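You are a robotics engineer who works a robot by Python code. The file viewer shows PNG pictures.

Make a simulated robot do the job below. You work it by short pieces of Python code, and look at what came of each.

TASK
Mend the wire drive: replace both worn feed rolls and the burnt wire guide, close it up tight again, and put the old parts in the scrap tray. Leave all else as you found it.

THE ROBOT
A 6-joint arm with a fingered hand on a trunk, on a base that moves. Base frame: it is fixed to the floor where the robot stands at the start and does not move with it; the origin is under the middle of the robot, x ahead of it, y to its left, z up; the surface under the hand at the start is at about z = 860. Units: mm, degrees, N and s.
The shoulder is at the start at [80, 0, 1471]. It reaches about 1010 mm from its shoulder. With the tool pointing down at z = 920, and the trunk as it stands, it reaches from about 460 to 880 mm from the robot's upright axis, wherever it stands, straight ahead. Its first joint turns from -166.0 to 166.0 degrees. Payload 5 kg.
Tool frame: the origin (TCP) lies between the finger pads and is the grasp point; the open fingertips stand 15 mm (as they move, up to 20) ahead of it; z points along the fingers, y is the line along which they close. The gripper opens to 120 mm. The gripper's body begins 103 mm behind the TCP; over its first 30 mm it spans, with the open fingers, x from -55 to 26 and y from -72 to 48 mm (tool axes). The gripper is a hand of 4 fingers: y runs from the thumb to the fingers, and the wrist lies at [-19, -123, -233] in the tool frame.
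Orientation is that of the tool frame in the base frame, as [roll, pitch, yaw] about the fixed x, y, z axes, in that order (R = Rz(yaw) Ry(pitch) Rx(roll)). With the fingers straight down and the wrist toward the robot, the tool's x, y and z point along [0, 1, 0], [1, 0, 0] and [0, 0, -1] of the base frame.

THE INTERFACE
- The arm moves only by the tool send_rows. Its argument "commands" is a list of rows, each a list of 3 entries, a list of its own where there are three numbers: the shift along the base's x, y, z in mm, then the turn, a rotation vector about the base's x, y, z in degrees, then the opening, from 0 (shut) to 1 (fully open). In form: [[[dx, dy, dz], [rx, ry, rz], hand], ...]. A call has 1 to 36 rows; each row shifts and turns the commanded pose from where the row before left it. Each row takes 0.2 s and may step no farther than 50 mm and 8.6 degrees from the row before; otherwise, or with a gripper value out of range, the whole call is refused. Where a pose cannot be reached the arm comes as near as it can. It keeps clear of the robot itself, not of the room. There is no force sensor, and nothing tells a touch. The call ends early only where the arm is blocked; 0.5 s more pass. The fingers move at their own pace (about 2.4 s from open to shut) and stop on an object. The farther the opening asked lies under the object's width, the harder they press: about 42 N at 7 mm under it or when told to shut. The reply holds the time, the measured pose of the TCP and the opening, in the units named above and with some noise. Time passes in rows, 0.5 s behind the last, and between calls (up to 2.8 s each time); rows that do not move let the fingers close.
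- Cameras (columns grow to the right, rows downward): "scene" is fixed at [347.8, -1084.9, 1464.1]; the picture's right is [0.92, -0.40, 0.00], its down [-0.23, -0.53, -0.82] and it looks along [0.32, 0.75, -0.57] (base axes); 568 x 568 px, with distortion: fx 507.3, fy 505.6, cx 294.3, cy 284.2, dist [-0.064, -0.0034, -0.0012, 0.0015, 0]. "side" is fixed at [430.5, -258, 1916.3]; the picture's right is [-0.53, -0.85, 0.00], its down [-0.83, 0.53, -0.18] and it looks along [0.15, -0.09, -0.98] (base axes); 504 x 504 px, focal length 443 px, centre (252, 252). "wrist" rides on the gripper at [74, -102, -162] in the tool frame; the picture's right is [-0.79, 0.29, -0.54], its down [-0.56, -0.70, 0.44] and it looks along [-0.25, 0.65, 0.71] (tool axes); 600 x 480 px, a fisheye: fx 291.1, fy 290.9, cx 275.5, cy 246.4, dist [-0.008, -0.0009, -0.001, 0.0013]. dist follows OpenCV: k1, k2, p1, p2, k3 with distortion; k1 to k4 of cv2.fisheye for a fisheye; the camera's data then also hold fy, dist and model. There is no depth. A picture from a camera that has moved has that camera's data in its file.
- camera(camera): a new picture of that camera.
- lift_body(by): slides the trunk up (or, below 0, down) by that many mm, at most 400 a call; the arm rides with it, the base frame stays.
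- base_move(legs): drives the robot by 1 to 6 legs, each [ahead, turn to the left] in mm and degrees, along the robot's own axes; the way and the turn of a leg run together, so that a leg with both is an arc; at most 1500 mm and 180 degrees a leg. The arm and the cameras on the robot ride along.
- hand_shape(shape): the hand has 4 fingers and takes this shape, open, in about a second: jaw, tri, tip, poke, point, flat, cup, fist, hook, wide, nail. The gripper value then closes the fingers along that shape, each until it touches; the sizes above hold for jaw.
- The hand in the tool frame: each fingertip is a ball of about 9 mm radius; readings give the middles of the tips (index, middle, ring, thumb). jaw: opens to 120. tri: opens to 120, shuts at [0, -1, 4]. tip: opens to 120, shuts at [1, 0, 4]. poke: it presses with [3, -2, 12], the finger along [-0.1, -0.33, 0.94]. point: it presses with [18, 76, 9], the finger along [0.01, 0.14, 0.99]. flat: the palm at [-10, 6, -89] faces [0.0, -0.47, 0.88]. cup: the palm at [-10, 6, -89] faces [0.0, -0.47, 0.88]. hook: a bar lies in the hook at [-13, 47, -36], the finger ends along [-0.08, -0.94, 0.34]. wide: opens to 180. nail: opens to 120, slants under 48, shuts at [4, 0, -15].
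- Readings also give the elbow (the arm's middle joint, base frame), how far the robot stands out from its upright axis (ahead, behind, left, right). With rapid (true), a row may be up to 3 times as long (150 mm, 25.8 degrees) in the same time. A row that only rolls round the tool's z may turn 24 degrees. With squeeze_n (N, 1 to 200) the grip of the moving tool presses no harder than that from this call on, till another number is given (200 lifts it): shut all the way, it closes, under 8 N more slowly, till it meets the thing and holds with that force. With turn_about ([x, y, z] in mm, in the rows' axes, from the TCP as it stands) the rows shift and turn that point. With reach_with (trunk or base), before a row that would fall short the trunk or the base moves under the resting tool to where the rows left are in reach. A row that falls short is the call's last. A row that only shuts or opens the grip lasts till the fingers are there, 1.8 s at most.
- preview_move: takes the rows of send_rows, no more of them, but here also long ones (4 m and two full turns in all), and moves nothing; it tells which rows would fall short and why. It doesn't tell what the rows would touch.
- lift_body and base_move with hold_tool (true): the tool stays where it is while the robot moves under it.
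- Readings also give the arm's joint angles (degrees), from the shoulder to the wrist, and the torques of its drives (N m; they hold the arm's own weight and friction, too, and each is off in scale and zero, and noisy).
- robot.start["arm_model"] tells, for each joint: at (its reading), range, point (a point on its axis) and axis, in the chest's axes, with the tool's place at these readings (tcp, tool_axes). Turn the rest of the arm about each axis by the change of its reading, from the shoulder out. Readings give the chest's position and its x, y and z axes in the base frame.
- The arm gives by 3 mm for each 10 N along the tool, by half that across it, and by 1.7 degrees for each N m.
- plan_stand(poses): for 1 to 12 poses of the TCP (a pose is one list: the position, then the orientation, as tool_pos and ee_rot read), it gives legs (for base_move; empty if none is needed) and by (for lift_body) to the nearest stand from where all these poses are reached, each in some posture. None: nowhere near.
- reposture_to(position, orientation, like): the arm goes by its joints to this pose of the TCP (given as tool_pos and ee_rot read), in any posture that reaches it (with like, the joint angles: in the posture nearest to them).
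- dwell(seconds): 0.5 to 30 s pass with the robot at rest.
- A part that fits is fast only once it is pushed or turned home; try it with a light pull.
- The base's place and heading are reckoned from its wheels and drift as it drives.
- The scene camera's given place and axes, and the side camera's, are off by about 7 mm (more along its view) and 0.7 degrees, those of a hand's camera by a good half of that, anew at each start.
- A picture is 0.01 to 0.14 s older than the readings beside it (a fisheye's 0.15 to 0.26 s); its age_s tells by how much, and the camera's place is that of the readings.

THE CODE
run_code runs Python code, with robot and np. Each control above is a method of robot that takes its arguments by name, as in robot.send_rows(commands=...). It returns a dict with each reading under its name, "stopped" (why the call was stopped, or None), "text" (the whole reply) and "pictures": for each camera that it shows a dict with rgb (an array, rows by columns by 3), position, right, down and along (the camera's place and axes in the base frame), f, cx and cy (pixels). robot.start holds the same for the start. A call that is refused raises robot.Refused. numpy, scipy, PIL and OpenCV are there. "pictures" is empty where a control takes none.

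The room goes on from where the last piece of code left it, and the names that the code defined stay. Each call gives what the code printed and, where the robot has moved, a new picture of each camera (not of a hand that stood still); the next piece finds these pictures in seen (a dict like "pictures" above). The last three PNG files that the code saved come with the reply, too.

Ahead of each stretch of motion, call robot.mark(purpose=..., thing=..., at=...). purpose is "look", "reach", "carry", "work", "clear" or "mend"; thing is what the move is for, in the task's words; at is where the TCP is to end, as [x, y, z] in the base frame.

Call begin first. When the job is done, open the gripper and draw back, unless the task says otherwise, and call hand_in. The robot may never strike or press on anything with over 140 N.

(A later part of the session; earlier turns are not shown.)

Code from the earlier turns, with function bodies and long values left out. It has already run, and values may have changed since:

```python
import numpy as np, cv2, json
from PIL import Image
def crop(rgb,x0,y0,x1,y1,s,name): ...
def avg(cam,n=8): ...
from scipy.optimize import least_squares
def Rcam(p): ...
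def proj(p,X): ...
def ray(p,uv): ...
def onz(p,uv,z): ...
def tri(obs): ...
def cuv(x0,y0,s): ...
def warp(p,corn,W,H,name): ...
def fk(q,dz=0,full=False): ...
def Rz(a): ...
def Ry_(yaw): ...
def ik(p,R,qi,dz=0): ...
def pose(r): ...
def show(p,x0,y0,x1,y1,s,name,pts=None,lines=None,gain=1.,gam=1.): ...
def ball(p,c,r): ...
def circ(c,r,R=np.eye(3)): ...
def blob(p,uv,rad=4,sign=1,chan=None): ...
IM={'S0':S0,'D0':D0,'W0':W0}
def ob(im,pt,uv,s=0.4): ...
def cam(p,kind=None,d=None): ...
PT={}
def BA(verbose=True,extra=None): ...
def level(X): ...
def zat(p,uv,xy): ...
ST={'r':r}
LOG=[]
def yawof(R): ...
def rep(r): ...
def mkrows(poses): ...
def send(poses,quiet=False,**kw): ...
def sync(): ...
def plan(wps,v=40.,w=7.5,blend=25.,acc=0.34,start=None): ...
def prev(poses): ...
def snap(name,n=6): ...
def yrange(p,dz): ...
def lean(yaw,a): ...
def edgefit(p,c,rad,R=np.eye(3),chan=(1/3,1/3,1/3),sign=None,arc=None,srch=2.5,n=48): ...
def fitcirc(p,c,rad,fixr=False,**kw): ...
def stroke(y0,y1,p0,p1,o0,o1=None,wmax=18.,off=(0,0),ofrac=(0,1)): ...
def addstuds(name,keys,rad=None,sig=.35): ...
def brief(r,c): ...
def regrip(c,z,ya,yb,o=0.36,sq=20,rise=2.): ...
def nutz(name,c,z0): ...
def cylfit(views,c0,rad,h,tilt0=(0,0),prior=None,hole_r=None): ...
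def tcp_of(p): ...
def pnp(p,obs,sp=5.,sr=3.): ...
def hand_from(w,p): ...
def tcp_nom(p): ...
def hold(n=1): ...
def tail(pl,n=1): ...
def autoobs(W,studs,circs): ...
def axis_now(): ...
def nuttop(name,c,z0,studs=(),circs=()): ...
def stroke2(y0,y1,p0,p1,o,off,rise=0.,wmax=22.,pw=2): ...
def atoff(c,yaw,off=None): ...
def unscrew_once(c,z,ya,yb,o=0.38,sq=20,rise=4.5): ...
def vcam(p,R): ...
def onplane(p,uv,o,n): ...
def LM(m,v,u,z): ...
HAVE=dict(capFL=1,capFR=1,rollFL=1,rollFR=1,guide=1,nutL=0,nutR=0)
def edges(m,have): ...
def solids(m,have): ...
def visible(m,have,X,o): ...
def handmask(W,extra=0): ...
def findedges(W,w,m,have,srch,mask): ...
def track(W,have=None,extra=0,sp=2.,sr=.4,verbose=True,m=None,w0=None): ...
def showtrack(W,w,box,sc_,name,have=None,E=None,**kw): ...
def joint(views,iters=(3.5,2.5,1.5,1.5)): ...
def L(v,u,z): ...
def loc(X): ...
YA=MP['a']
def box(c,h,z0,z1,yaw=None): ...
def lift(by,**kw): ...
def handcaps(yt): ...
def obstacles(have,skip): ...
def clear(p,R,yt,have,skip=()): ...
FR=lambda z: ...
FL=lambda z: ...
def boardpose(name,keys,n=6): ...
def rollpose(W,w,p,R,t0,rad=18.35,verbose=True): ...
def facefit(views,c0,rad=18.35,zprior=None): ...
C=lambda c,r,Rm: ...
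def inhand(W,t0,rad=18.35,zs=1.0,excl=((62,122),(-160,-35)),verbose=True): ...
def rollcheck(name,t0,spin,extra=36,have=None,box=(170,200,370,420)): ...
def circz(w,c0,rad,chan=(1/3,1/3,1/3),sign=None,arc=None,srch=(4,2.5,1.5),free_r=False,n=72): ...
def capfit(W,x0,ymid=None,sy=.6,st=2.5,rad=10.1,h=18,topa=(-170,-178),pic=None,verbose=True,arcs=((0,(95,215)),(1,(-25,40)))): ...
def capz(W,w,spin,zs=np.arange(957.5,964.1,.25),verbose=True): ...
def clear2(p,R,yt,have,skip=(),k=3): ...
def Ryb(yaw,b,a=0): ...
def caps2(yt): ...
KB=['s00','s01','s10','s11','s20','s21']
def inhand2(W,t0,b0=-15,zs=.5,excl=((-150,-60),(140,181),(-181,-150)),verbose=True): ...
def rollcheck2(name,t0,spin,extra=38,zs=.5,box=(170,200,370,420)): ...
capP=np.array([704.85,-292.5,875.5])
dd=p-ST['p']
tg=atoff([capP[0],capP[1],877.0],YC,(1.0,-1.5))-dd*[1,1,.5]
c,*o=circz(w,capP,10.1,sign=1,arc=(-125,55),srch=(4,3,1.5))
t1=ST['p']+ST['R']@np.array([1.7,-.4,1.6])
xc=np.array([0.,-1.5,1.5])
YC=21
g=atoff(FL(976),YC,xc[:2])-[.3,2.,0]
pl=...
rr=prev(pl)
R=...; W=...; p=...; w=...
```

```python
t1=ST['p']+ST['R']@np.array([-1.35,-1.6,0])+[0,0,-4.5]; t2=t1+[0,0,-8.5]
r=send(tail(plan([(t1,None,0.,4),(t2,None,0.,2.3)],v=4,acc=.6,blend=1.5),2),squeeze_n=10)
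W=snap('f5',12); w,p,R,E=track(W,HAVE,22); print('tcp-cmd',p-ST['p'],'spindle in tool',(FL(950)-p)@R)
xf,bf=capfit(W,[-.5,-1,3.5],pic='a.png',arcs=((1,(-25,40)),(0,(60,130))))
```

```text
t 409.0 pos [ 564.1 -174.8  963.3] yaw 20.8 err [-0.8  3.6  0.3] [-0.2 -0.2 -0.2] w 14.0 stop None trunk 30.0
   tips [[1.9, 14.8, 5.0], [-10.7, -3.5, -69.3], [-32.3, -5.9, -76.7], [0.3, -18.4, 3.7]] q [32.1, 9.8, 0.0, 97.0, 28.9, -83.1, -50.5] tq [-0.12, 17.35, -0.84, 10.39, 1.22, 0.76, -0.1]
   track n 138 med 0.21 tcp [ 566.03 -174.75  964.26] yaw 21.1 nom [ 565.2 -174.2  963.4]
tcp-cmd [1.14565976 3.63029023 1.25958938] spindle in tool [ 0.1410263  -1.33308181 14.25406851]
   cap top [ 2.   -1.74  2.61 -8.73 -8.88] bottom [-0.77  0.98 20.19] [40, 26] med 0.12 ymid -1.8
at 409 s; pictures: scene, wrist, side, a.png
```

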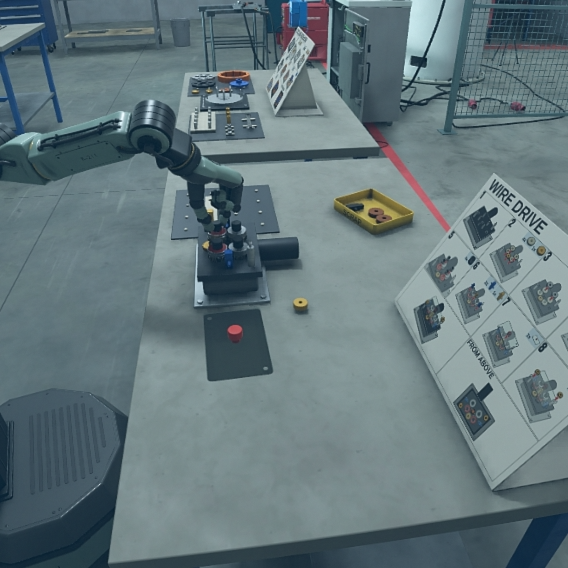

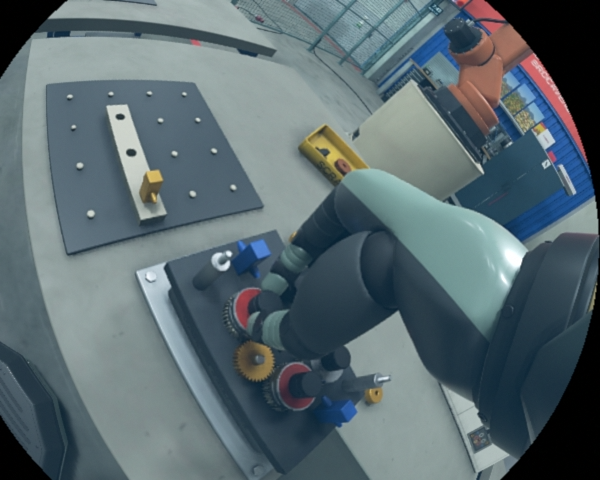

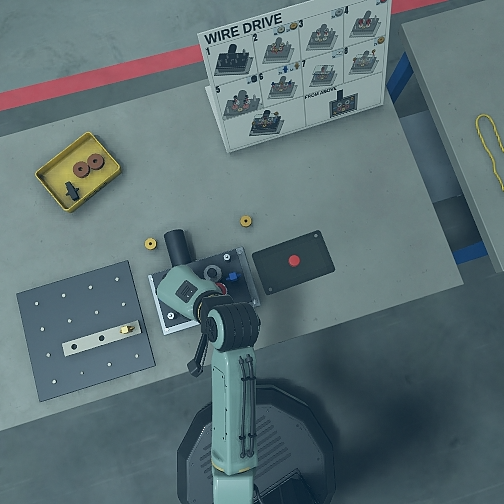

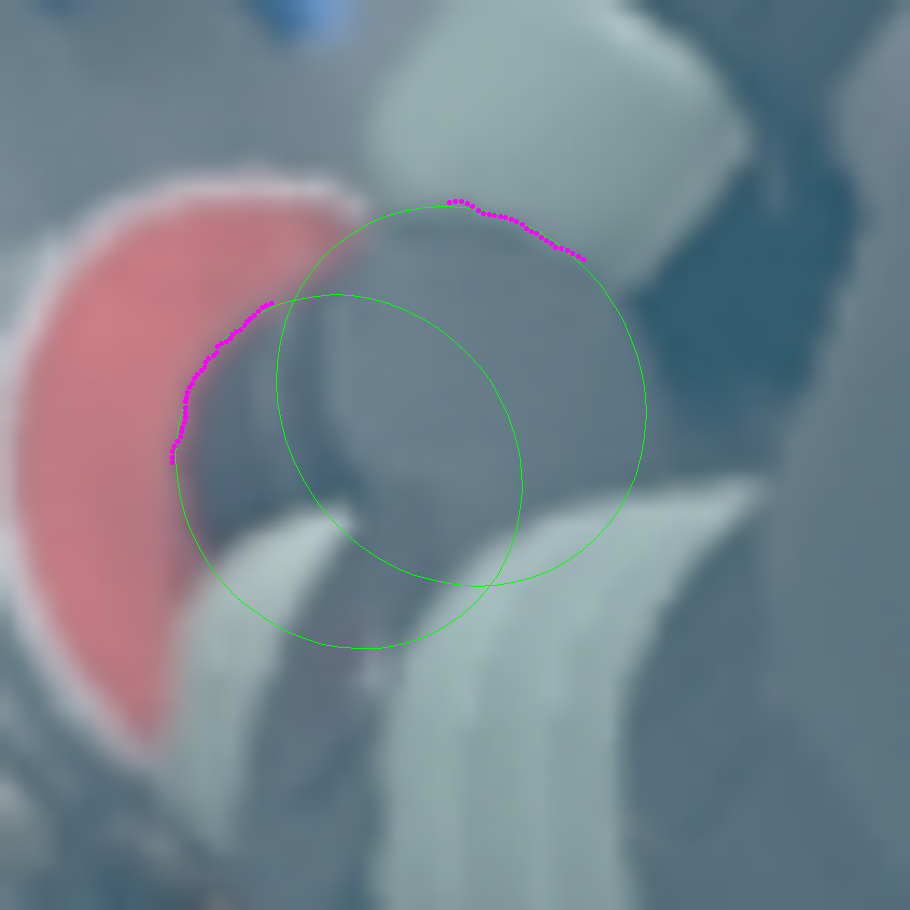

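```python
robot.mark(purpose='work',thing='left roll cap',at=(ST['p']+[0,0,-3.5]).round(1).tolist())
t1=ST['p']+ST['R']@np.array([-.4,0,0])+[0,0,-8.5]
r=send(tail(plan([(t1,None,0.)],v=2.2,acc=.9),2),squeeze_n=18)
W=snap('f6',12); w,p,R,E=track(W,HAVE,22); print('tcp-cmd',p-ST['p'],'seated top in tool',(FL(959.85)-p)@R)
show(w,235,275,300,340,14,'a.png',lines=[C(FL(959.85),10.1,np.eye(3)),C(FL(943.5),10.1,np.eye(3))],gam=.55)
```

```text
t 410.5 pos [ 564.8 -175.2  959.8] yaw 20.9 err [-0.2  3.6  5.3] [-0.1 -0.7 -0.1] w 13.9 stop None trunk 30.0
   tips [[2.6, 13.8, 4.9], [-10.7, -3.5, -69.3], [-32.3, -5.9, -76.7], [-1.0, -18.2, 2.9]] q [32.3, 9.6, 0.0, 96.2, 29.4, -82.0, -51.2] tq [-0.08, 12.69, -1.24, 7.1, 0.05, 0.12, -0.24]
   track n 129 med 0.2 tcp [ 566.1  -175.48  959.96] yaw 21.08 nom [ 565.7 -173.7  959.6]
tcp-cmd [1.07182879 3.28247619 5.46032003] seated top in tool [ 0.83103423 -1.08028535  0.09504002]
at 411 s; pictures: scene, wrist, side, a.png
```

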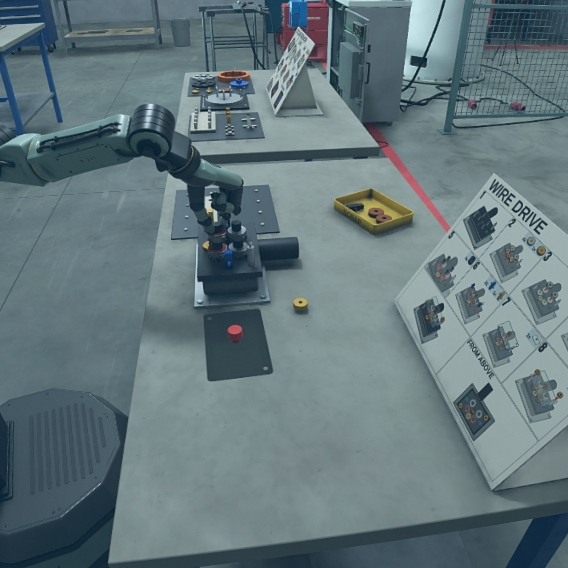

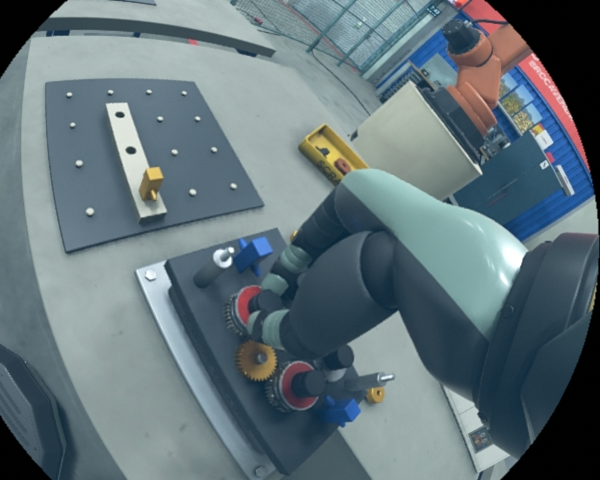

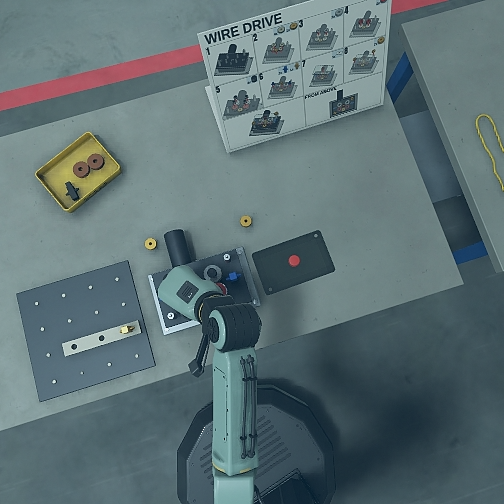

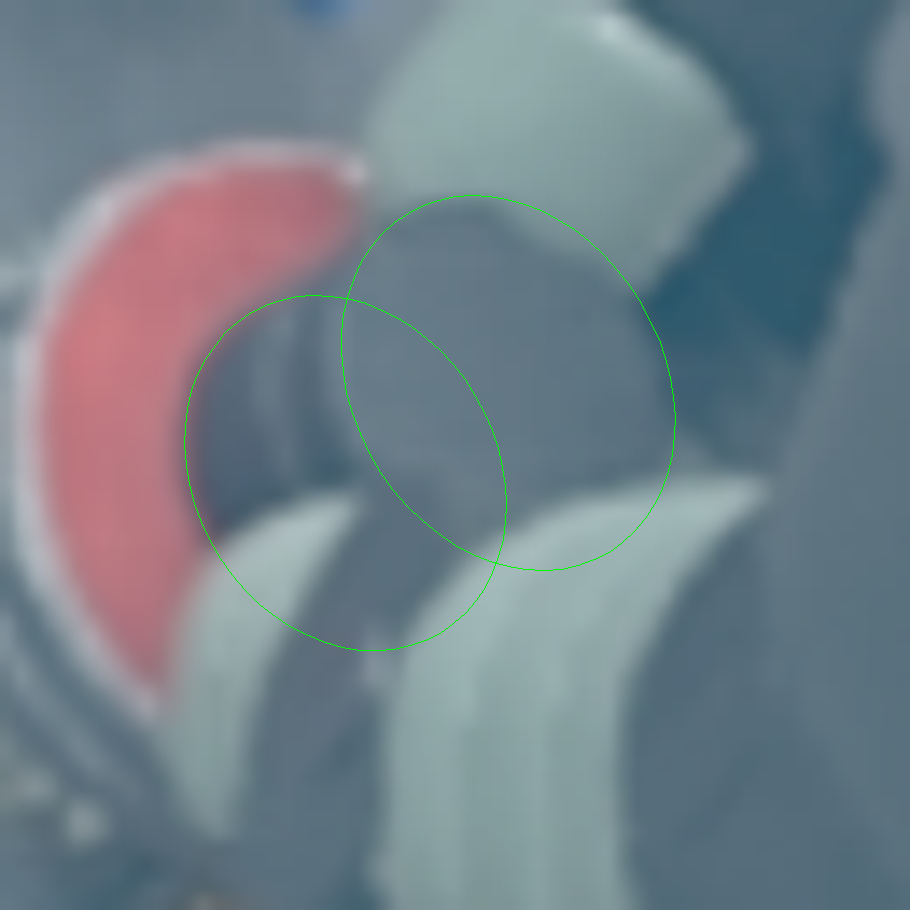

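```python
t1=ST['p']+[0,0,6.6]
r=send(tail(plan([(t1,None,0.)],v=2.5,acc=.9),2))
W=snap('f7',12); w,p,R,E=track(W,HAVE,22); print('tcp-cmd',p-ST['p'],'seated top in tool',(FL(959.85)-p)@R)
show(w,235,275,300,340,14,'a.png',lines=[C(FL(959.85),10.1,np.eye(3)),C(FL(943.5),10.1,np.eye(3))],gam=.55)
```

```text
t 411.8 pos [ 563.2 -174.9  962. ] yaw 20.9 err [-1.8  3.9  0.9] [-0.2 -0.2 -0.1] w 13.9 stop None trunk 30.0
   tips [[2.0, 15.5, 5.0], [-10.7, -3.5, -69.3], [-32.3, -5.9, -76.7], [-1.0, -18.2, 2.9]] q [32.2, 9.7, 0.0, 96.7, 29.0, -82.9, -50.7] tq [-0.03, 17.99, -1.14, 10.41, 1.16, 0.56, -0.1]
   track n 135 med 0.22 tcp [ 565.53 -175.38  962.41] yaw 21.1 nom [ 565.2 -174.2  962.6]
tcp-cmd [0.4983772  3.37381788 1.31161079] seated top in tool [ 0.54268567 -0.58803392  2.55834117]
at 412 s; pictures: scene, wrist, side, a.png
```

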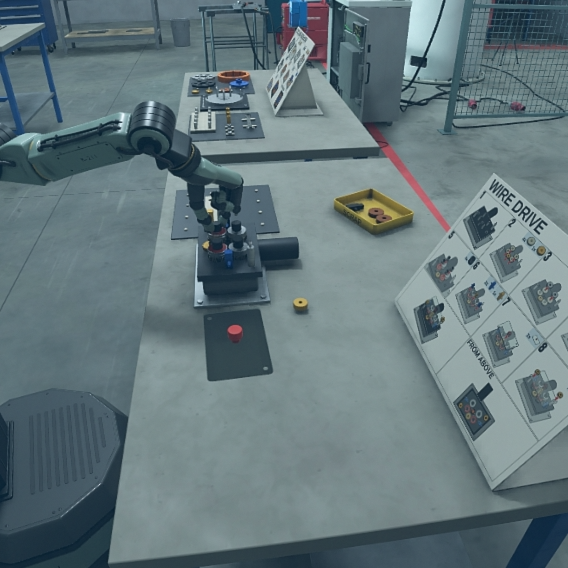

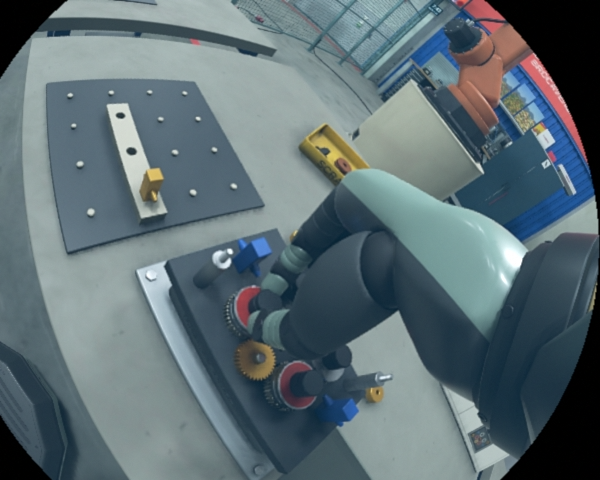

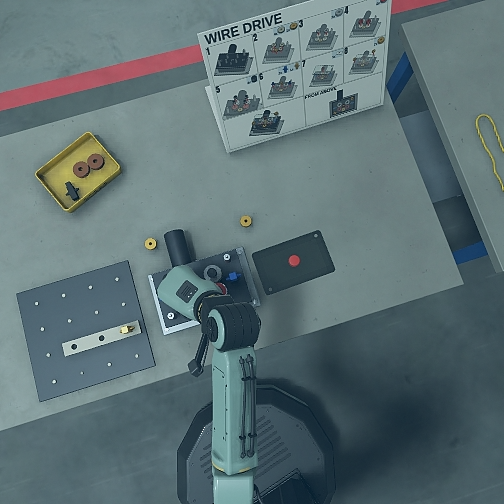

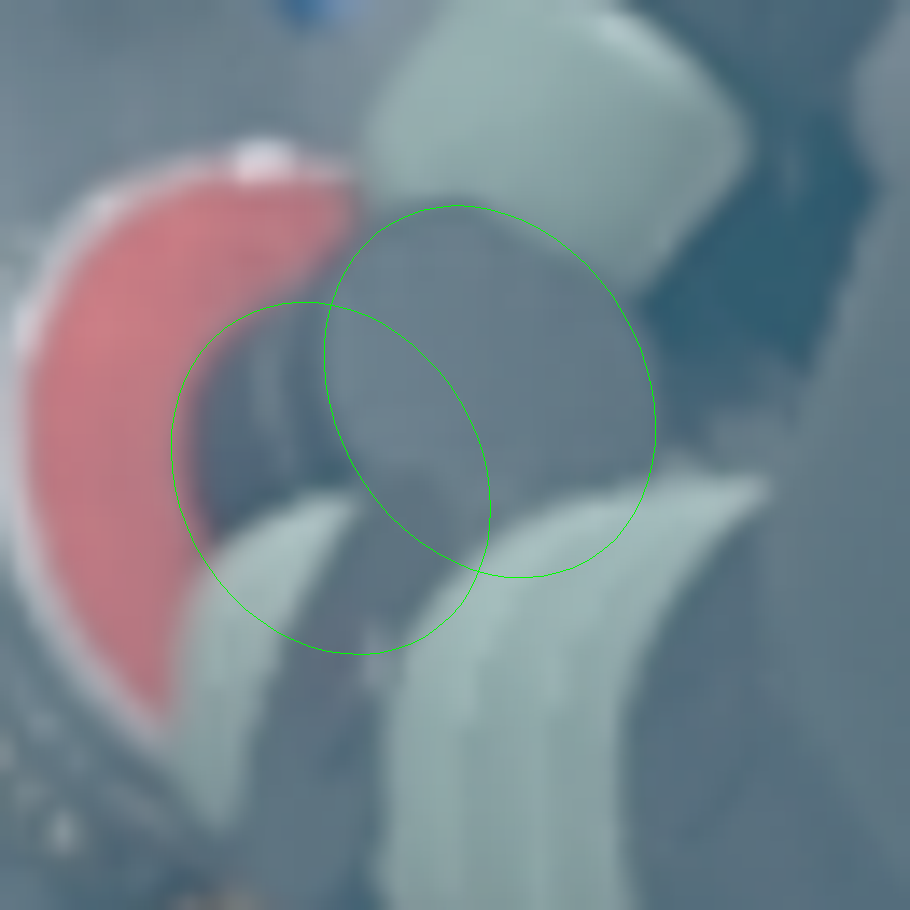

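```python
for i,l in enumerate(LOG):
    tp=np.array(l['tool_pos'],float)
    if (np.linalg.norm(tp[:2]-FR(0)[:2])<6 or np.linalg.norm(tp[:2]-FL(0)[:2])<6 or np.linalg.norm(tp[:2]-L(0,0,0)[:2])<5) and tp[2]<985:
        print(i,round(l['clock'],1),tp.round(1),round(l['grip_width'],1),np.round(l['joint torques'],1)[[1,3,4,5]])
for k in ('W18','W19','W20','W23','W24','W25','W28','W29','W30','c1','c2','c3'):
    W=IM[k]; w,p,R,E=track(W,dict(HAVE,capFR=0,capFL=0),22,verbose=False); print(k,p.round(2),W['tp'],W.get('age_s'))
```

```text
33 197.7 [ 575.6 -214.6  953.3] 26.6 [17.8 11.   0.5  1.3]
34 199.4 [ 575.1 -214.5  953.1] 10.0 [19.1 11.8  0.7  1.8]
35 201.2 [ 575.5 -213.6  962.2] 9.9 [19.9 11.7  0.7  1.9]
38 215.9 [ 547.2 -237.9  957.3] 31.2 [22.1  9.6  1.4  0.2]
39 217.4 [ 547.4 -238.2  957.1] 23.3 [19.6  8.5  1.2 -0.2]
40 219.5 [ 546.3 -240.2  963.8] 16.6 [23.   9.   1.5  0.1]
43 228.9 [ 547.3 -240.9  941.9] 44.2 [21.8  9.9  1.4  0.1]
44 230.6 [ 547.1 -241.2  941.6] 33.3 [22.7 10.   1.7  0.1]
45 233.0 [ 547.1 -239.5  970.5] 33.3 [21.9 10.3  1.6  0.1]
52 258.2 [ 547.3 -240.3  971. ] 0.1 [21.6  9.4  1.5  0.2]
63 292.4 [ 549.3 -238.2  975.2] 32.9 [22.1  9.8  1.7  0.2]
64 293.8 [ 547.3 -239.7  960.9] 32.9 [23.5 10.   1.6  0.2]
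65 295.3 [ 547.  -239.3  954.9] 33.0 [22.1  9.8  1.9 -0.2]
66 297.0 [ 547.2 -238.7  941.2] 33.0 [19.3  8.6  1.6 -0.4]
67 298.1 [ 546.6 -238.7  940.1] 33.0 [16.8  6.2  0.4 -0.4]
68 300.0 [ 546.8 -238.7  939.7] 44.7 [21.7  9.4  1.4  0.2]
75 325.6 [ 546.  -240.1  982.1] 17.3 [23.2  9.5  1.4  0.3]
76 327.3 [ 546.9 -238.9  967.8] 16.3 [20.4  8.8  1.   0.3]
77 328.6 [ 546.4 -238.7  964.1] 15.8 [21.5  9.6  1.5  0.4]
78 330.1 [ 546.9 -238.8  959.9] 13.5 [19.8  7.2  0.2  0.6]
79 332.5 [ 548.2 -240.8  977.1] 36.4 [22.6  9.9  1.5  0.1]
80 334.9 [ 565.2 -174.9  960.7] 31.7 [18.4 10.1  1.2  0.9]
81 336.8 [ 565.2 -176.2  960.3] 15.3 [16.2  9.9  1.4  0. ]
82 337.9 [ 564.  -174.5  965.8] 14.1 [17.5  9.9  1.1  0.3]
83 339.6 [ 565.2 -175.2  982.5] 14.1 [18.9 10.2  1.3  0.8]
86 349.1 [ 564.6 -177.3  983.8] 43.6 [14.4 10.8 -0.6  1.4]
87 351.0 [ 562.  -173.8  942.6] 42.7 [14.1 11.4 -0.3  1.6]
88 353.0 [ 563.2 -175.   940.6] 34.0 [13.  10.8 -0.8  1.1]
89 355.4 [ 563.1 -173.6  979.9] 33.5 [15.2 11.5 -0.5  1.4]
99 388.2 [ 561.2 -175.9  981. ] 31.0 [14.6 11.  -0.7  1.6]
100 389.7 [ 562.4 -176.1  963.2] 31.0 [14.2 11.2 -0.6  1.4]
101 391.4 [ 561.9 -175.9  954.8] 31.0 [14.3 12.  -0.7  1.4]
102 393.5 [ 562.5 -177.2  939.9] 31.2 [10.6  7.8 -0.4  0.4]
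103 395.3 [ 562.6 -177.   939.7] 46.7 [13.6 11.1 -0.4  1.3]
107 407.1 [ 565.7 -172.9  977.2] 15.2 [17.9 10.1  1.2  0.9]
108 409.0 [ 564.1 -174.8  963.3] 14.0 [17.4 10.4  1.2  0.8]
109 410.5 [ 564.8 -175.2  959.8] 13.9 [12.7  7.1  0.   0.1]
110 411.8 [ 563.2 -174.9  962. ] 13.9 [18.  10.4  1.2  0.6]
W18 [ 576.9  -214.64  953.76] [ 575.6 -214.6  953.3] 0.223
W19 [ 576.36 -214.6   953.54] [ 575.1 -214.5  953.1] 0.216
W20 [ 576.79 -214.32  961.86] [ 575.5 -213.6  962.2] 0.209
W23 [ 548.07 -239.55  958.56] [ 547.2 -237.9  957.3] 0.203
W24 [ 548.35 -239.9   957.25] [ 547.4 -238.2  957.1] 0.214
W25 [ 547.6  -240.22  964.8 ] [ 546.3 -240.2  963.8] 0.206
W28 [ 547.69 -239.58  944.46] [ 547.3 -240.9  941.9] 0.206
W29 [ 547.21 -240.21  942.07] [ 547.1 -241.2  941.6] 0.199
W30 [ 547.62 -240.39  970.81] [ 547.1 -239.5  970.5] 0.207
c1 [ 566.64 -175.06  960.75] [ 565.2 -174.9  960.7] 0.213
c2 [ 566.51 -176.07  962.64] [ 564.  -174.5  965.8] 0.201
c3 [ 566.06 -175.85  982.7 ] [ 565.2 -175.2  982.5] 0.195
at 412 s; pictures: none, as the robot has not moved
```

```python
def tq(n=12):
    T=[];Pz=[]
    for i in range(n):
        r=robot.camera(camera='side'); T.append(r['joint torques']); Pz.append(r['tool_pos'])
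    return np.mean(T,0),np.std(T,0),np.mean(Pz,0)
T0,s0,P0=tq(); print(T0.round(2),s0.round(2),P0.round(2))
z_free=ST['p'][2]
t1=ST['p']+[0,0,-9.6]
r=send(tail(plan([(t1,None,0.)],v=2.6,acc=.9),2),squeeze_n=22)
T1,s1,P1=tq(); print((T1-T0).round(2),P1.round(2))
W=snap('f8',12); w,p,R,E=track(W,HAVE,22); print('tcp-cmd',p-ST['p'],'seated top in tool',(FL(959.85)-p)@R)
show(w,235,275,300,340,14,'a.png',lines=[C(FL(959.85),10.1,np.eye(3)),C(FL(943.5),10.1,np.eye(3))],gam=.55)
```

```text
Traceback (most recent call last):
  File "code145", line 6, in <module>
    T0,s0,P0=tq(); print(T0.round(2),s0.round(2),P0.round(2))
             ~~^^
  File "code145", line 4, in tq
    r=robot.camera(camera='side'); T.append(r['joint torques']); Pz.append(r['tool_pos'])
                                            ~^^^^^^^^^^^^^^^^^
KeyError: 'joint torques'
at 412 s; pictures: none, as the robot has not moved
```

```python
z_free=ST['p'][2]
t1=ST['p']+[0,0,-9.6]
r=send(tail(plan([(t1,None,0.)],v=2.6,acc=.9),3),squeeze_n=22)
W=snap('f8',12); w,p,R,E=track(W,HAVE,22); print('tcp-cmd',p-ST['p'],'seated top in tool',(FL(959.85)-p)@R)
show(w,235,275,300,340,14,'a.png',lines=[C(FL(959.85),10.1,np.eye(3)),C(FL(943.5),10.1,np.eye(3))],gam=.55)
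```

```text
t 413.5 pos [ 565.6 -175.2  959.3] yaw 21.1 err [0.6 3.6 7.8] [ 0.1 -0.8  0.1] w 11.8 stop None trunk 30.0
   tips [[1.6, 14.0, 5.1], [-10.7, -3.5, -69.3], [-32.3, -5.9, -76.7], [2.9, -18.1, 3.2]] q [32.4, 9.6, 0.0, 96.1, 29.6, -81.9, -51.4] tq [-0.72, 10.14, -1.35, 4.63, -0.28, -0.51, -0.22]
   track n 130 med 0.22 tcp [ 566.12 -175.16  959.65] yaw 21.07 nom [ 565.3 -174.7  959.8]
tcp-cmd [1.08559125 3.60345925 8.15347376] seated top in tool [ 0.53541373 -1.20413214 -0.21714372]
at 414 s; pictures: scene, wrist, side, a.png
```

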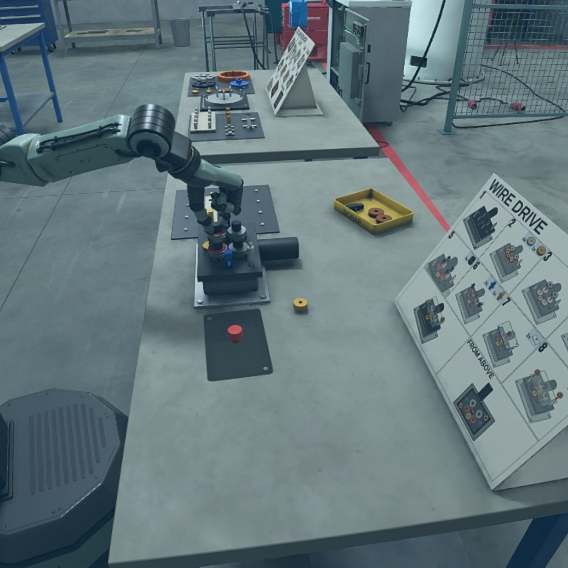

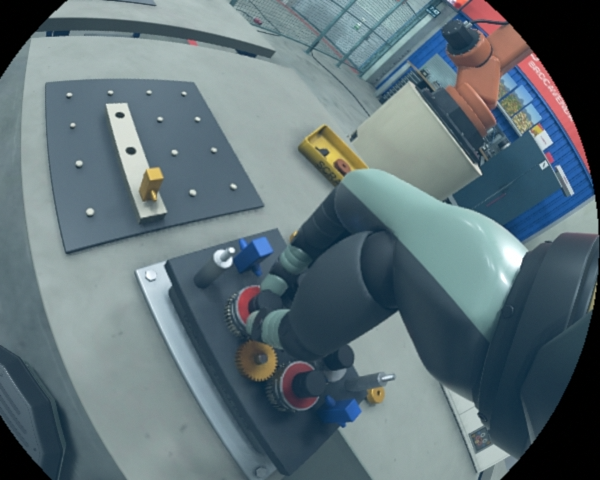

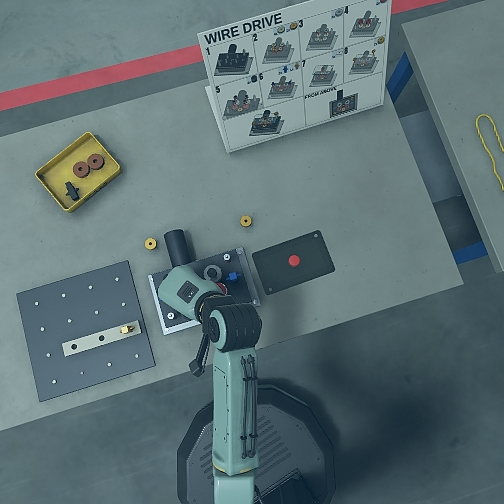

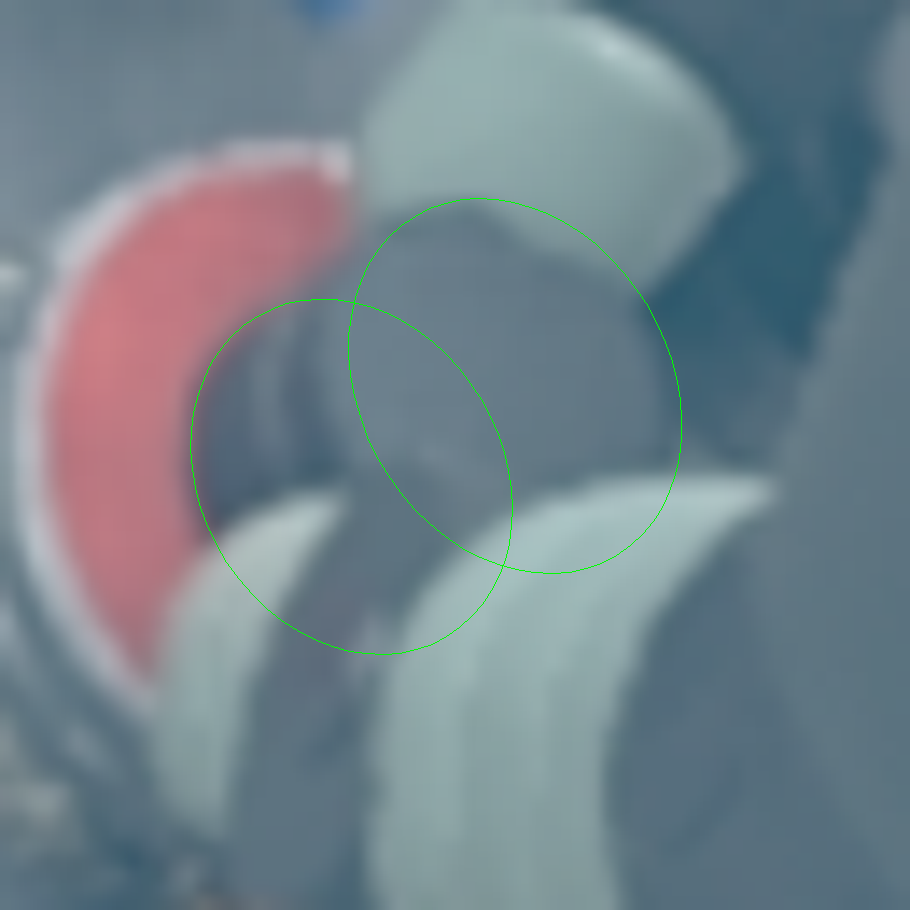

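```python
robot.mark(purpose='clear',thing='left roll cap',at=(ST['p']+[0,0,8]).round(1).tolist())
z0=ST['p'][2]; P_=lambda z:np.r_[ST['p'][:2],z]
r=send([(P_(954.5),ST['R'],0.),(P_(957.6),ST['R'],0.),(P_(957.6),ST['R'],.255),(P_(959.6),ST['R'],.255),(P_(959.6),ST['R'],.255),(P_(959.6),ST['R'],.255)],squeeze_n=12)
HAVE['capFL']=1
W=snap('f9',16); ims=[]
for k in ('c1','f9'):
    w,p,R,E=track(IM[k],dict(HAVE,capFL=0,capFR=0),0)
    for sp,arc in ((FL,(-170,10)),(FR,(-100,260))):
        e,wg=edgefit(w,sp(959.85),10.1,srch=2,n=72,arc=arc); 
        f=lambda x:(np.linalg.norm(np.array([onz(w,uv,x[0]) for uv in e]).reshape(-1,3)[:,:2]-sp(0)[:2],axis=1)-10.1)/.2
        print(k,least_squares(f,[959.85],loss='cauchy').x.round(2))
    c=proj(w,FL(952))[0].round().astype(int); ims.append(show(w,c[0]-30,c[1]-30,c[0]+30,c[1]+30,10,None,lines=[C(FL(959.85),10.1,np.eye(3)),C(FL(943.5),10.1,np.eye(3))],gam=.55))
    c=proj(w,FR(952))[0].round().astype(int); ims.append(show(w,c[0]-30,c[1]-30,c[0]+30,c[1]+30,10,None,lines=[C(FR(959.85),10.1,np.eye(3)),C(FR(943.5),10.1,np.eye(3))],gam=.55))
o=Image.new('RGB',(1200,1200))
for i,im in enumerate(ims): o.paste(im,(600*(i//2),600*(i%2)))
o.save('a.png')
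```

```text
t 415.8 pos [ 564.2 -173.6  961.6] yaw 21.0 err [-0.8  5.2  2. ] [-0.2 -0.2  0. ] w 32.8 stop None trunk 30.0
   tips [[1.3, 24.6, 5.3], [-11.8, -3.8, -55.5], [-33.1, -9.3, -66.1], [-0.2, -25.3, 3.5]] q [32.1, 9.6, 0.0, 96.5, 29.0, -82.6, -50.8] tq [-0.44, 18.82, -1.21, 10.07, 1.31, 0.84, -0.11]
   track n 117 med 0.18 tcp [ 566.64 -175.06  960.75] yaw 21.39 nom [ 566.  -174.5  960.7]
c1 [959.48]
c1 [959.75]
   track n 117 med 0.21 tcp [ 565.66 -174.97  960.25] yaw 21.09 nom [ 565.7 -174.2  959.3]
f9 [958.76]
f9 [959.09]
at 416 s; pictures: scene, wrist, side, a.png
```

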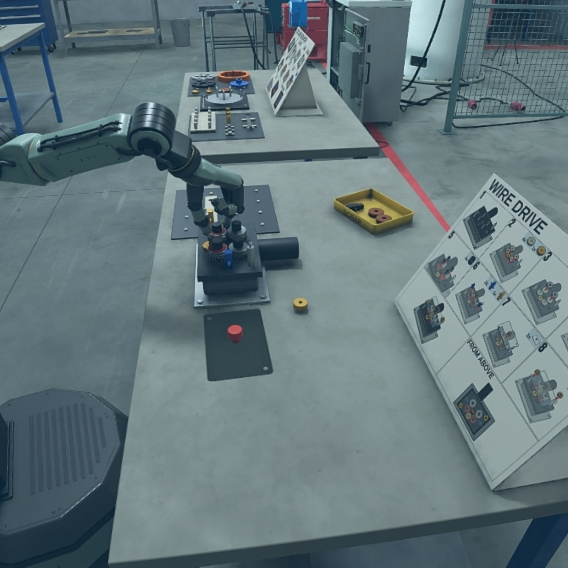

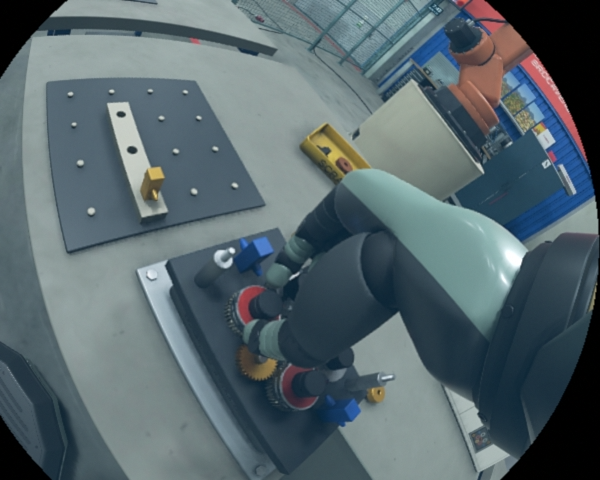

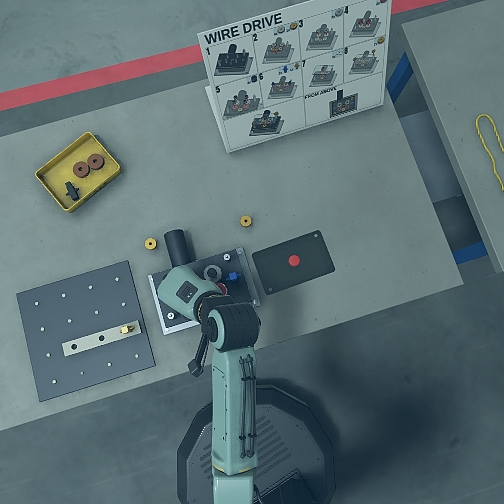

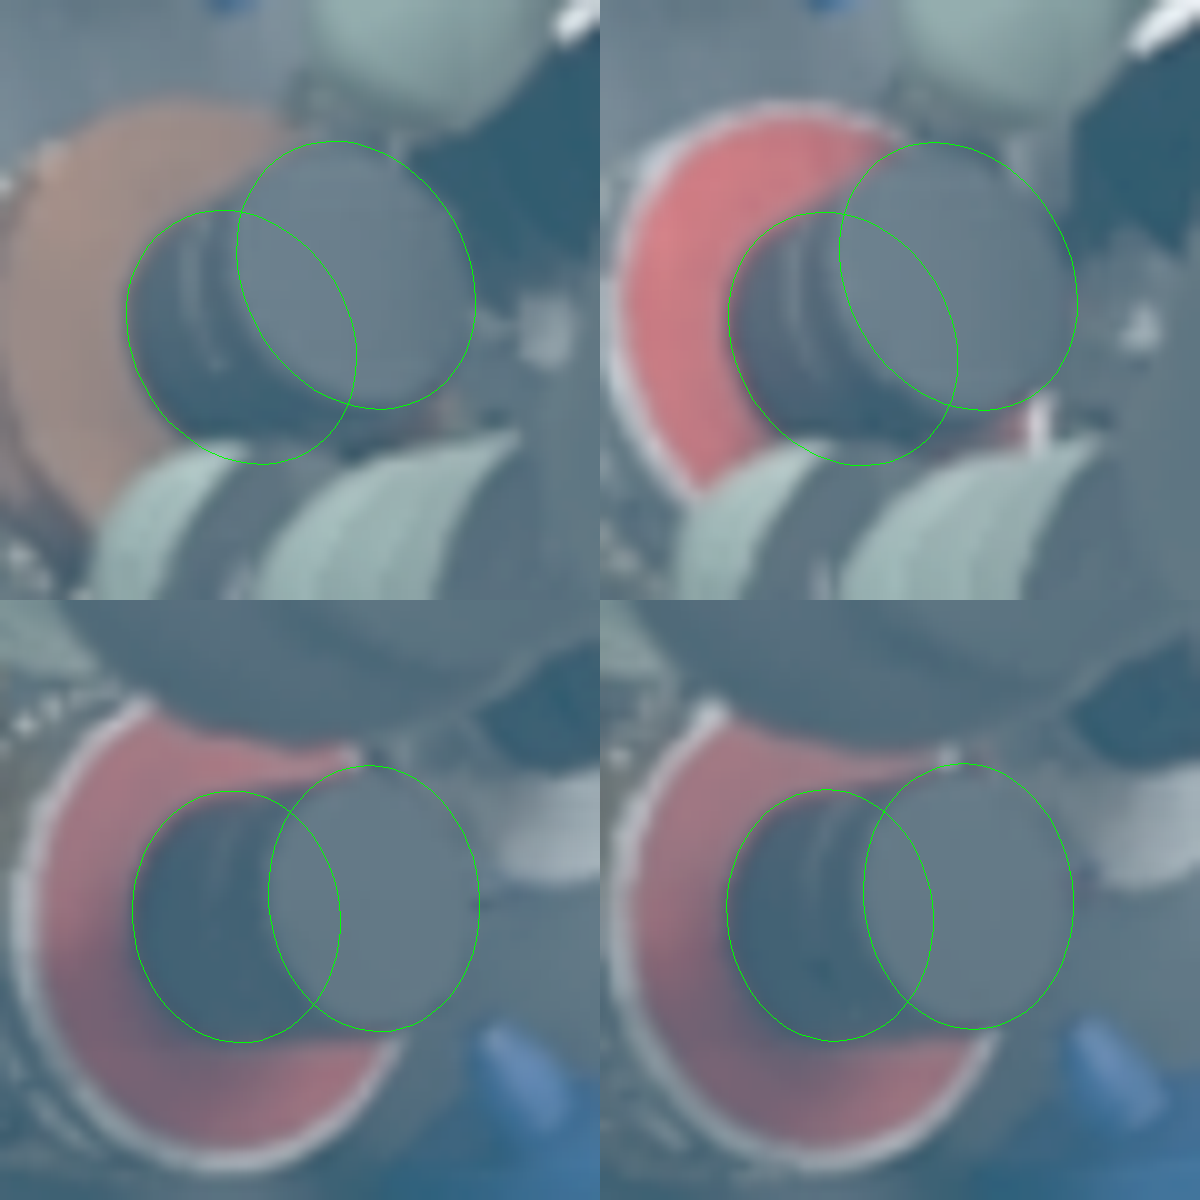

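```python
VW={}
for k,hv,ex in (('d1',dict(HAVE,capFL=0),0),('e7',dict(HAVE,capFL=0),38),('e10',dict(HAVE,capFL=0),38),('f9',HAVE,0),('f4',dict(HAVE,capFL=0),22),('b11',HAVE,0)):
    VW[k]=track(IM[k],hv,ex,verbose=False)[0]
for k,ks in (('a4',['s00','s01','s02','s03','s10','s11','s13']),('e1',KB)):
    VW[k]=pnp(IM[k],autoobs(IM[k],ks,[]),1.5,.25)[0]
def gmodel(c,yaw,h=7.25):
    Rg=Rz(yaw); P=lambda a,b,z:np.array(c)+Rg@np.array([a,b,z]); sq=lambda z,h:np.array([P(h,h,z),P(h,-h,z),P(-h,-h,z),P(-h,h,z),P(h,h,z)])
    return [sq(0,h),sq(-36.2,h),np.array([P(0,-21,-21),P(0,21,-21)])]
G0=np.array([587.6,-21,913.3]); o=Image.new('RGB',(1600,800))
for i,(k,w_) in enumerate(VW.items()):
    c=proj(w_,G0-[0,0,15])[0].round().astype(int); c=np.clip(c,40,[560,440])
    o.paste(show(w_,c[0]-40,c[1]-40,c[0]+40,c[1]+40,5,None,lines=gmodel(G0,YA),gam=.8),(400*(i%4),400*(i//4)))
o.save('a.png')
```

```text
at 416 s; pictures: a.png
```

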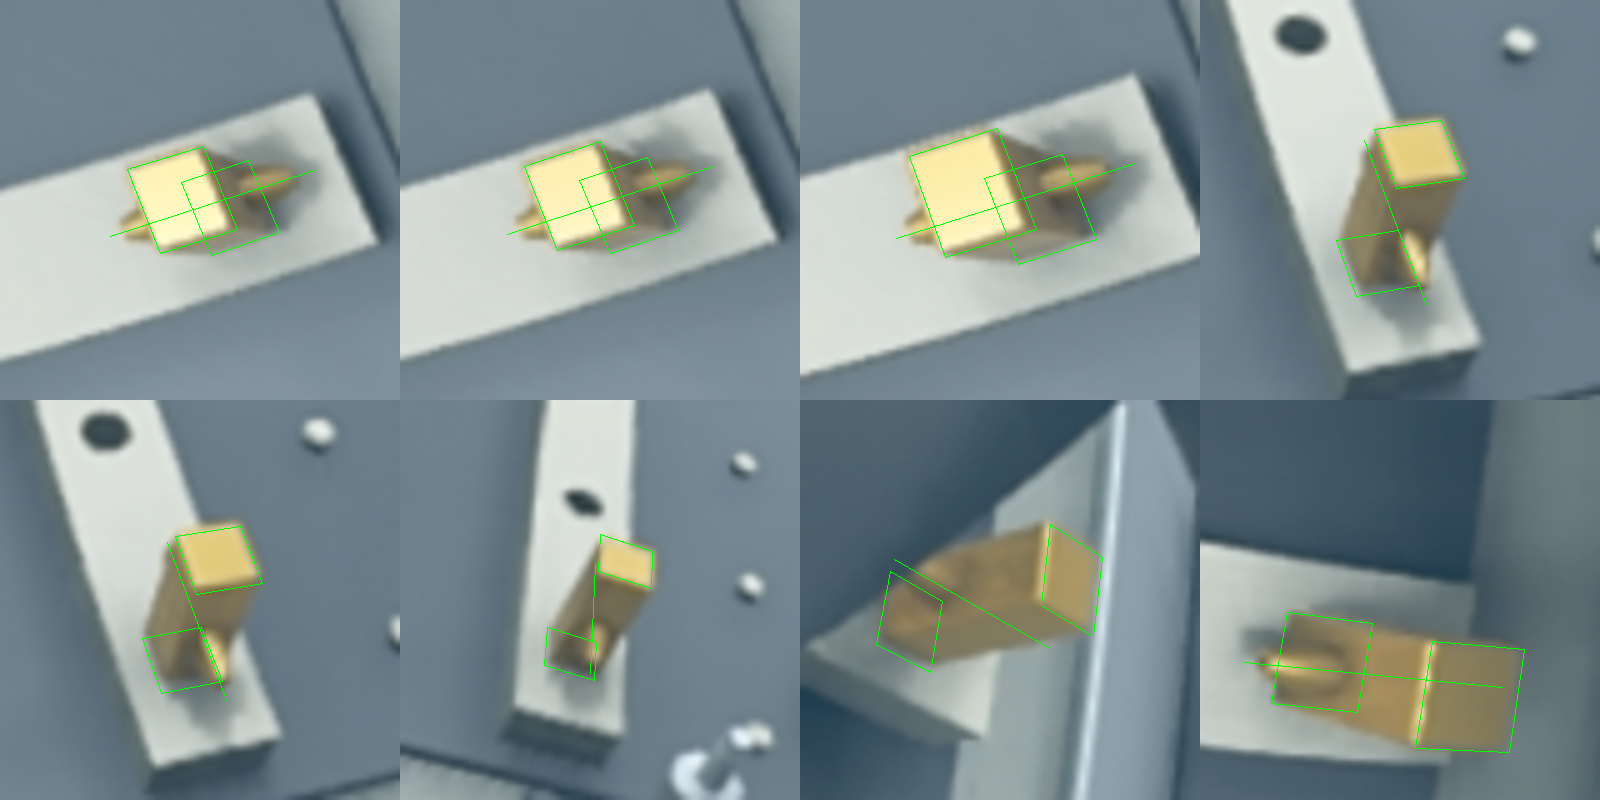

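```python
wb,pb,Rb_,E=track(IM['b1'],dict(HAVE,capFR=0),0,verbose=False)
cs=[(155/5,300+130/5),(237/5,300+257/5),(133/5,300+343/5),(50/5,300+212/5)]
print([loc(onz(wb,(u-.4,v-.4),921.4)).round(2) for u,v in cs])
o=Image.new('RGB',(1500,1100))
for i,k in enumerate(('W18','W20','W21')):
    o.paste(show(cam(IM[k]),205,260,305,370,5,None,gam=.6),(500*i,0))
o.paste(show(wb,0,315,60,375,9,None,gam=.7),(0,550))
o.paste(show(cam(IM['d5']),170,295,240,380,6.4,None,gam=.6),(560,550))
w_=track(IM['d1'],dict(HAVE,capFL=0),0,verbose=False)[0]; c=proj(w_,L(0,0,921.4))[0].round().astype(int)
sq=lambda h,z:np.array([L(h,h,z),L(h,-h,z),L(-h,-h,z),L(-h,h,z),L(h,h,z)])
o.paste(show(w_,c[0]-16,c[1]-16,c[0]+16,c[1]+16,15,None,gam=.6,lines=[sq(5.6,921.4)]),(1020,550))
o.save('a.png')
```

```text
[array([  6.95,   6.83, 921.4 ]), array([  7.08,  -7.1 , 921.4 ]), array([ -6.73,  -7.4 , 921.4 ]), array([ -6.9 ,   6.62, 921.4 ])]
at 416 s; pictures: a.png
```

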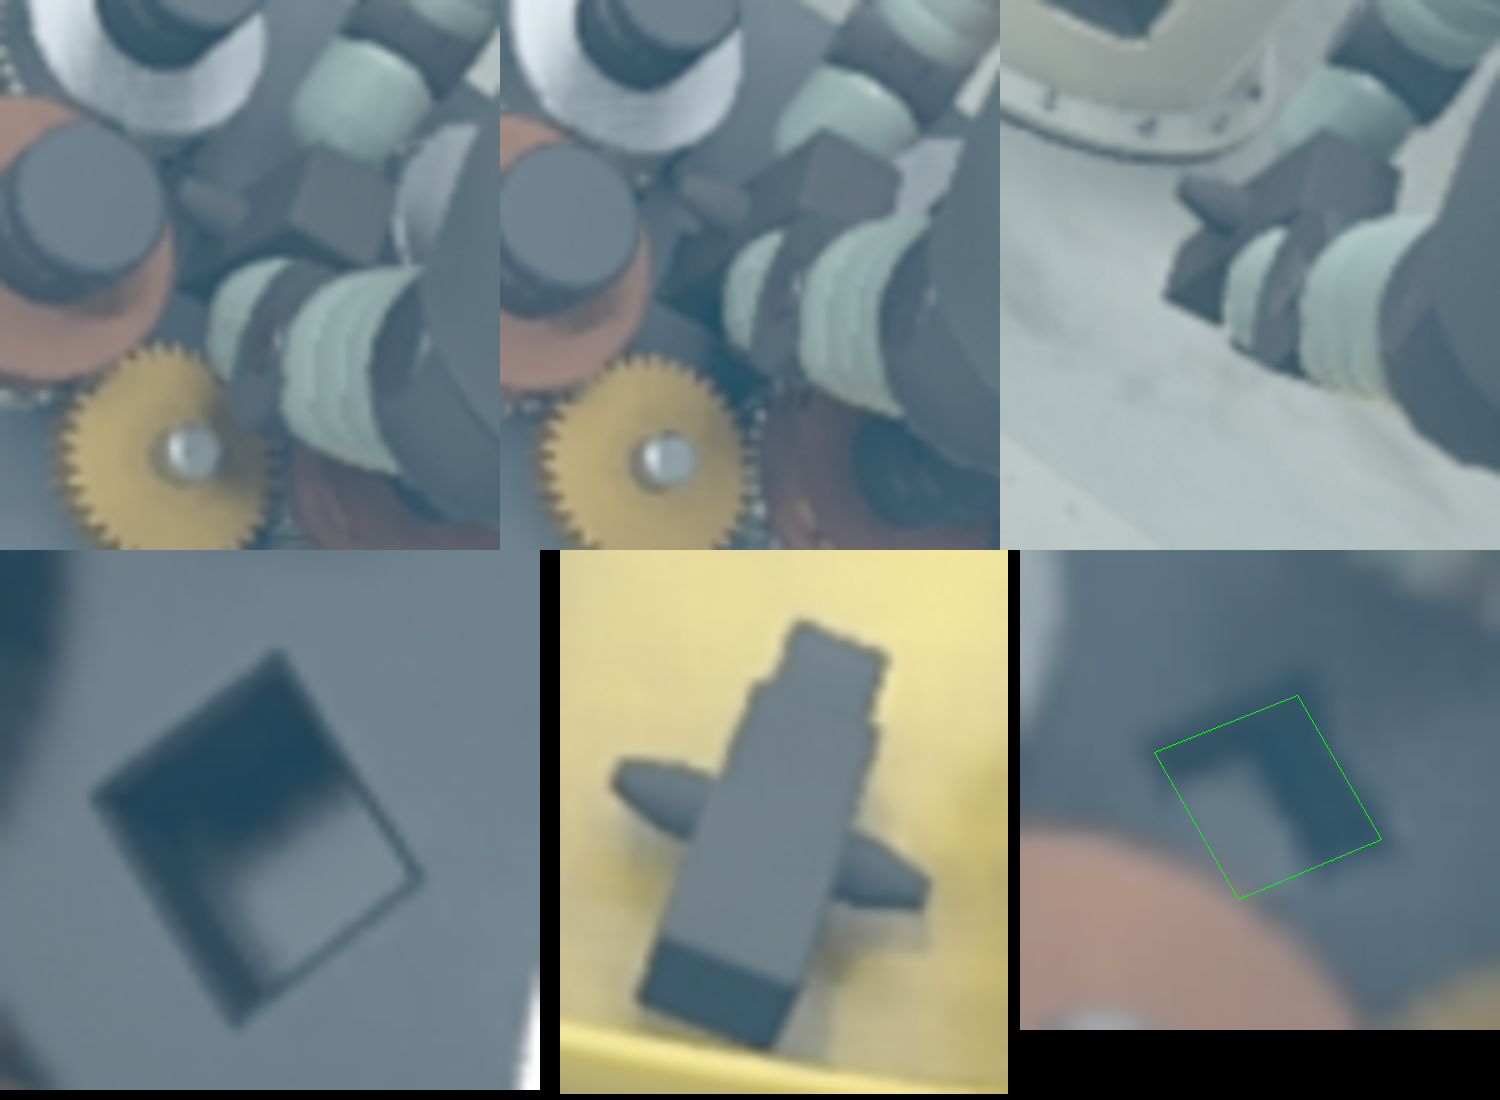

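```python
g=atoff(G0-[0,0,4.5],YA,(.7,-1.2))-[.8,2.6,.8]
p0=ST['p'].copy()
pl=plan([(np.r_[p0[:2],985],None,.255,14),(np.r_[p0[:2]+[3,14],1010],15,.255),(np.r_[g[:2]+[-2,-10],1004],YA+2,.25),(g+[0,0,26],YA,.25,24),(g,YA,.24,9)],v=32,w=7,blend=20)
rr=prev(pl); print(len(pl))
if 'short' not in rr['text']:
    robot.mark(purpose='reach',thing='new wire guide',at=g.round(1).tolist())
    r=send(tail(pl,2))
    W=snap('g1',10); w=cam(W)
    for k in [k for k in PT if k[0]=='s']: print(k,proj(w,PT[k])[0].round(0),end='; ')
    show(w,205,260,305,370,9,'a.png',lines=gmodel(G0,YA),gam=.7)
```

```text
every row is in reach
fingertips at the last pose, as now bent (base frame): [[611.0, -26.0, 904.0], [580.0, -31.0, 965.0], [570.0, -50.0, 975.0], [562.0, -14.0, 906.0]]
15
t 419.3 pos [587.4 -20.7 909.2] yaw -15.1 err [-0.4  3.9  1.2] [ 0.1 -0.   0.1] w 30.0 stop None trunk 30.0
   tips [[1.2, 22.9, 5.5], [-10.8, -4.2, -54.7], [-33.5, -7.6, -65.2], [0.1, -23.9, 2.5]] q [1.1, 0.5, 0.0, 99.1, -9.3, -63.7, 15.4] tq [-0.92, 14.19, -1.05, 11.22, -0.11, 1.42, -0.1]
s00 [141. 117.]; s01 [102. 145.]; s02 [ 56. 184.]; s03 [  6. 237.]; s10 [187. 149.]; s11 [154. 182.]; s13 [ 65. 288.]; s20 [237. 184.]; s21 [211. 222.]; s23 [140. 341.]; s30 [285. 219.]; s31 [268. 261.]; s33 [218. 383.];
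at 419 s; pictures: scene, wrist, side, a.png
```

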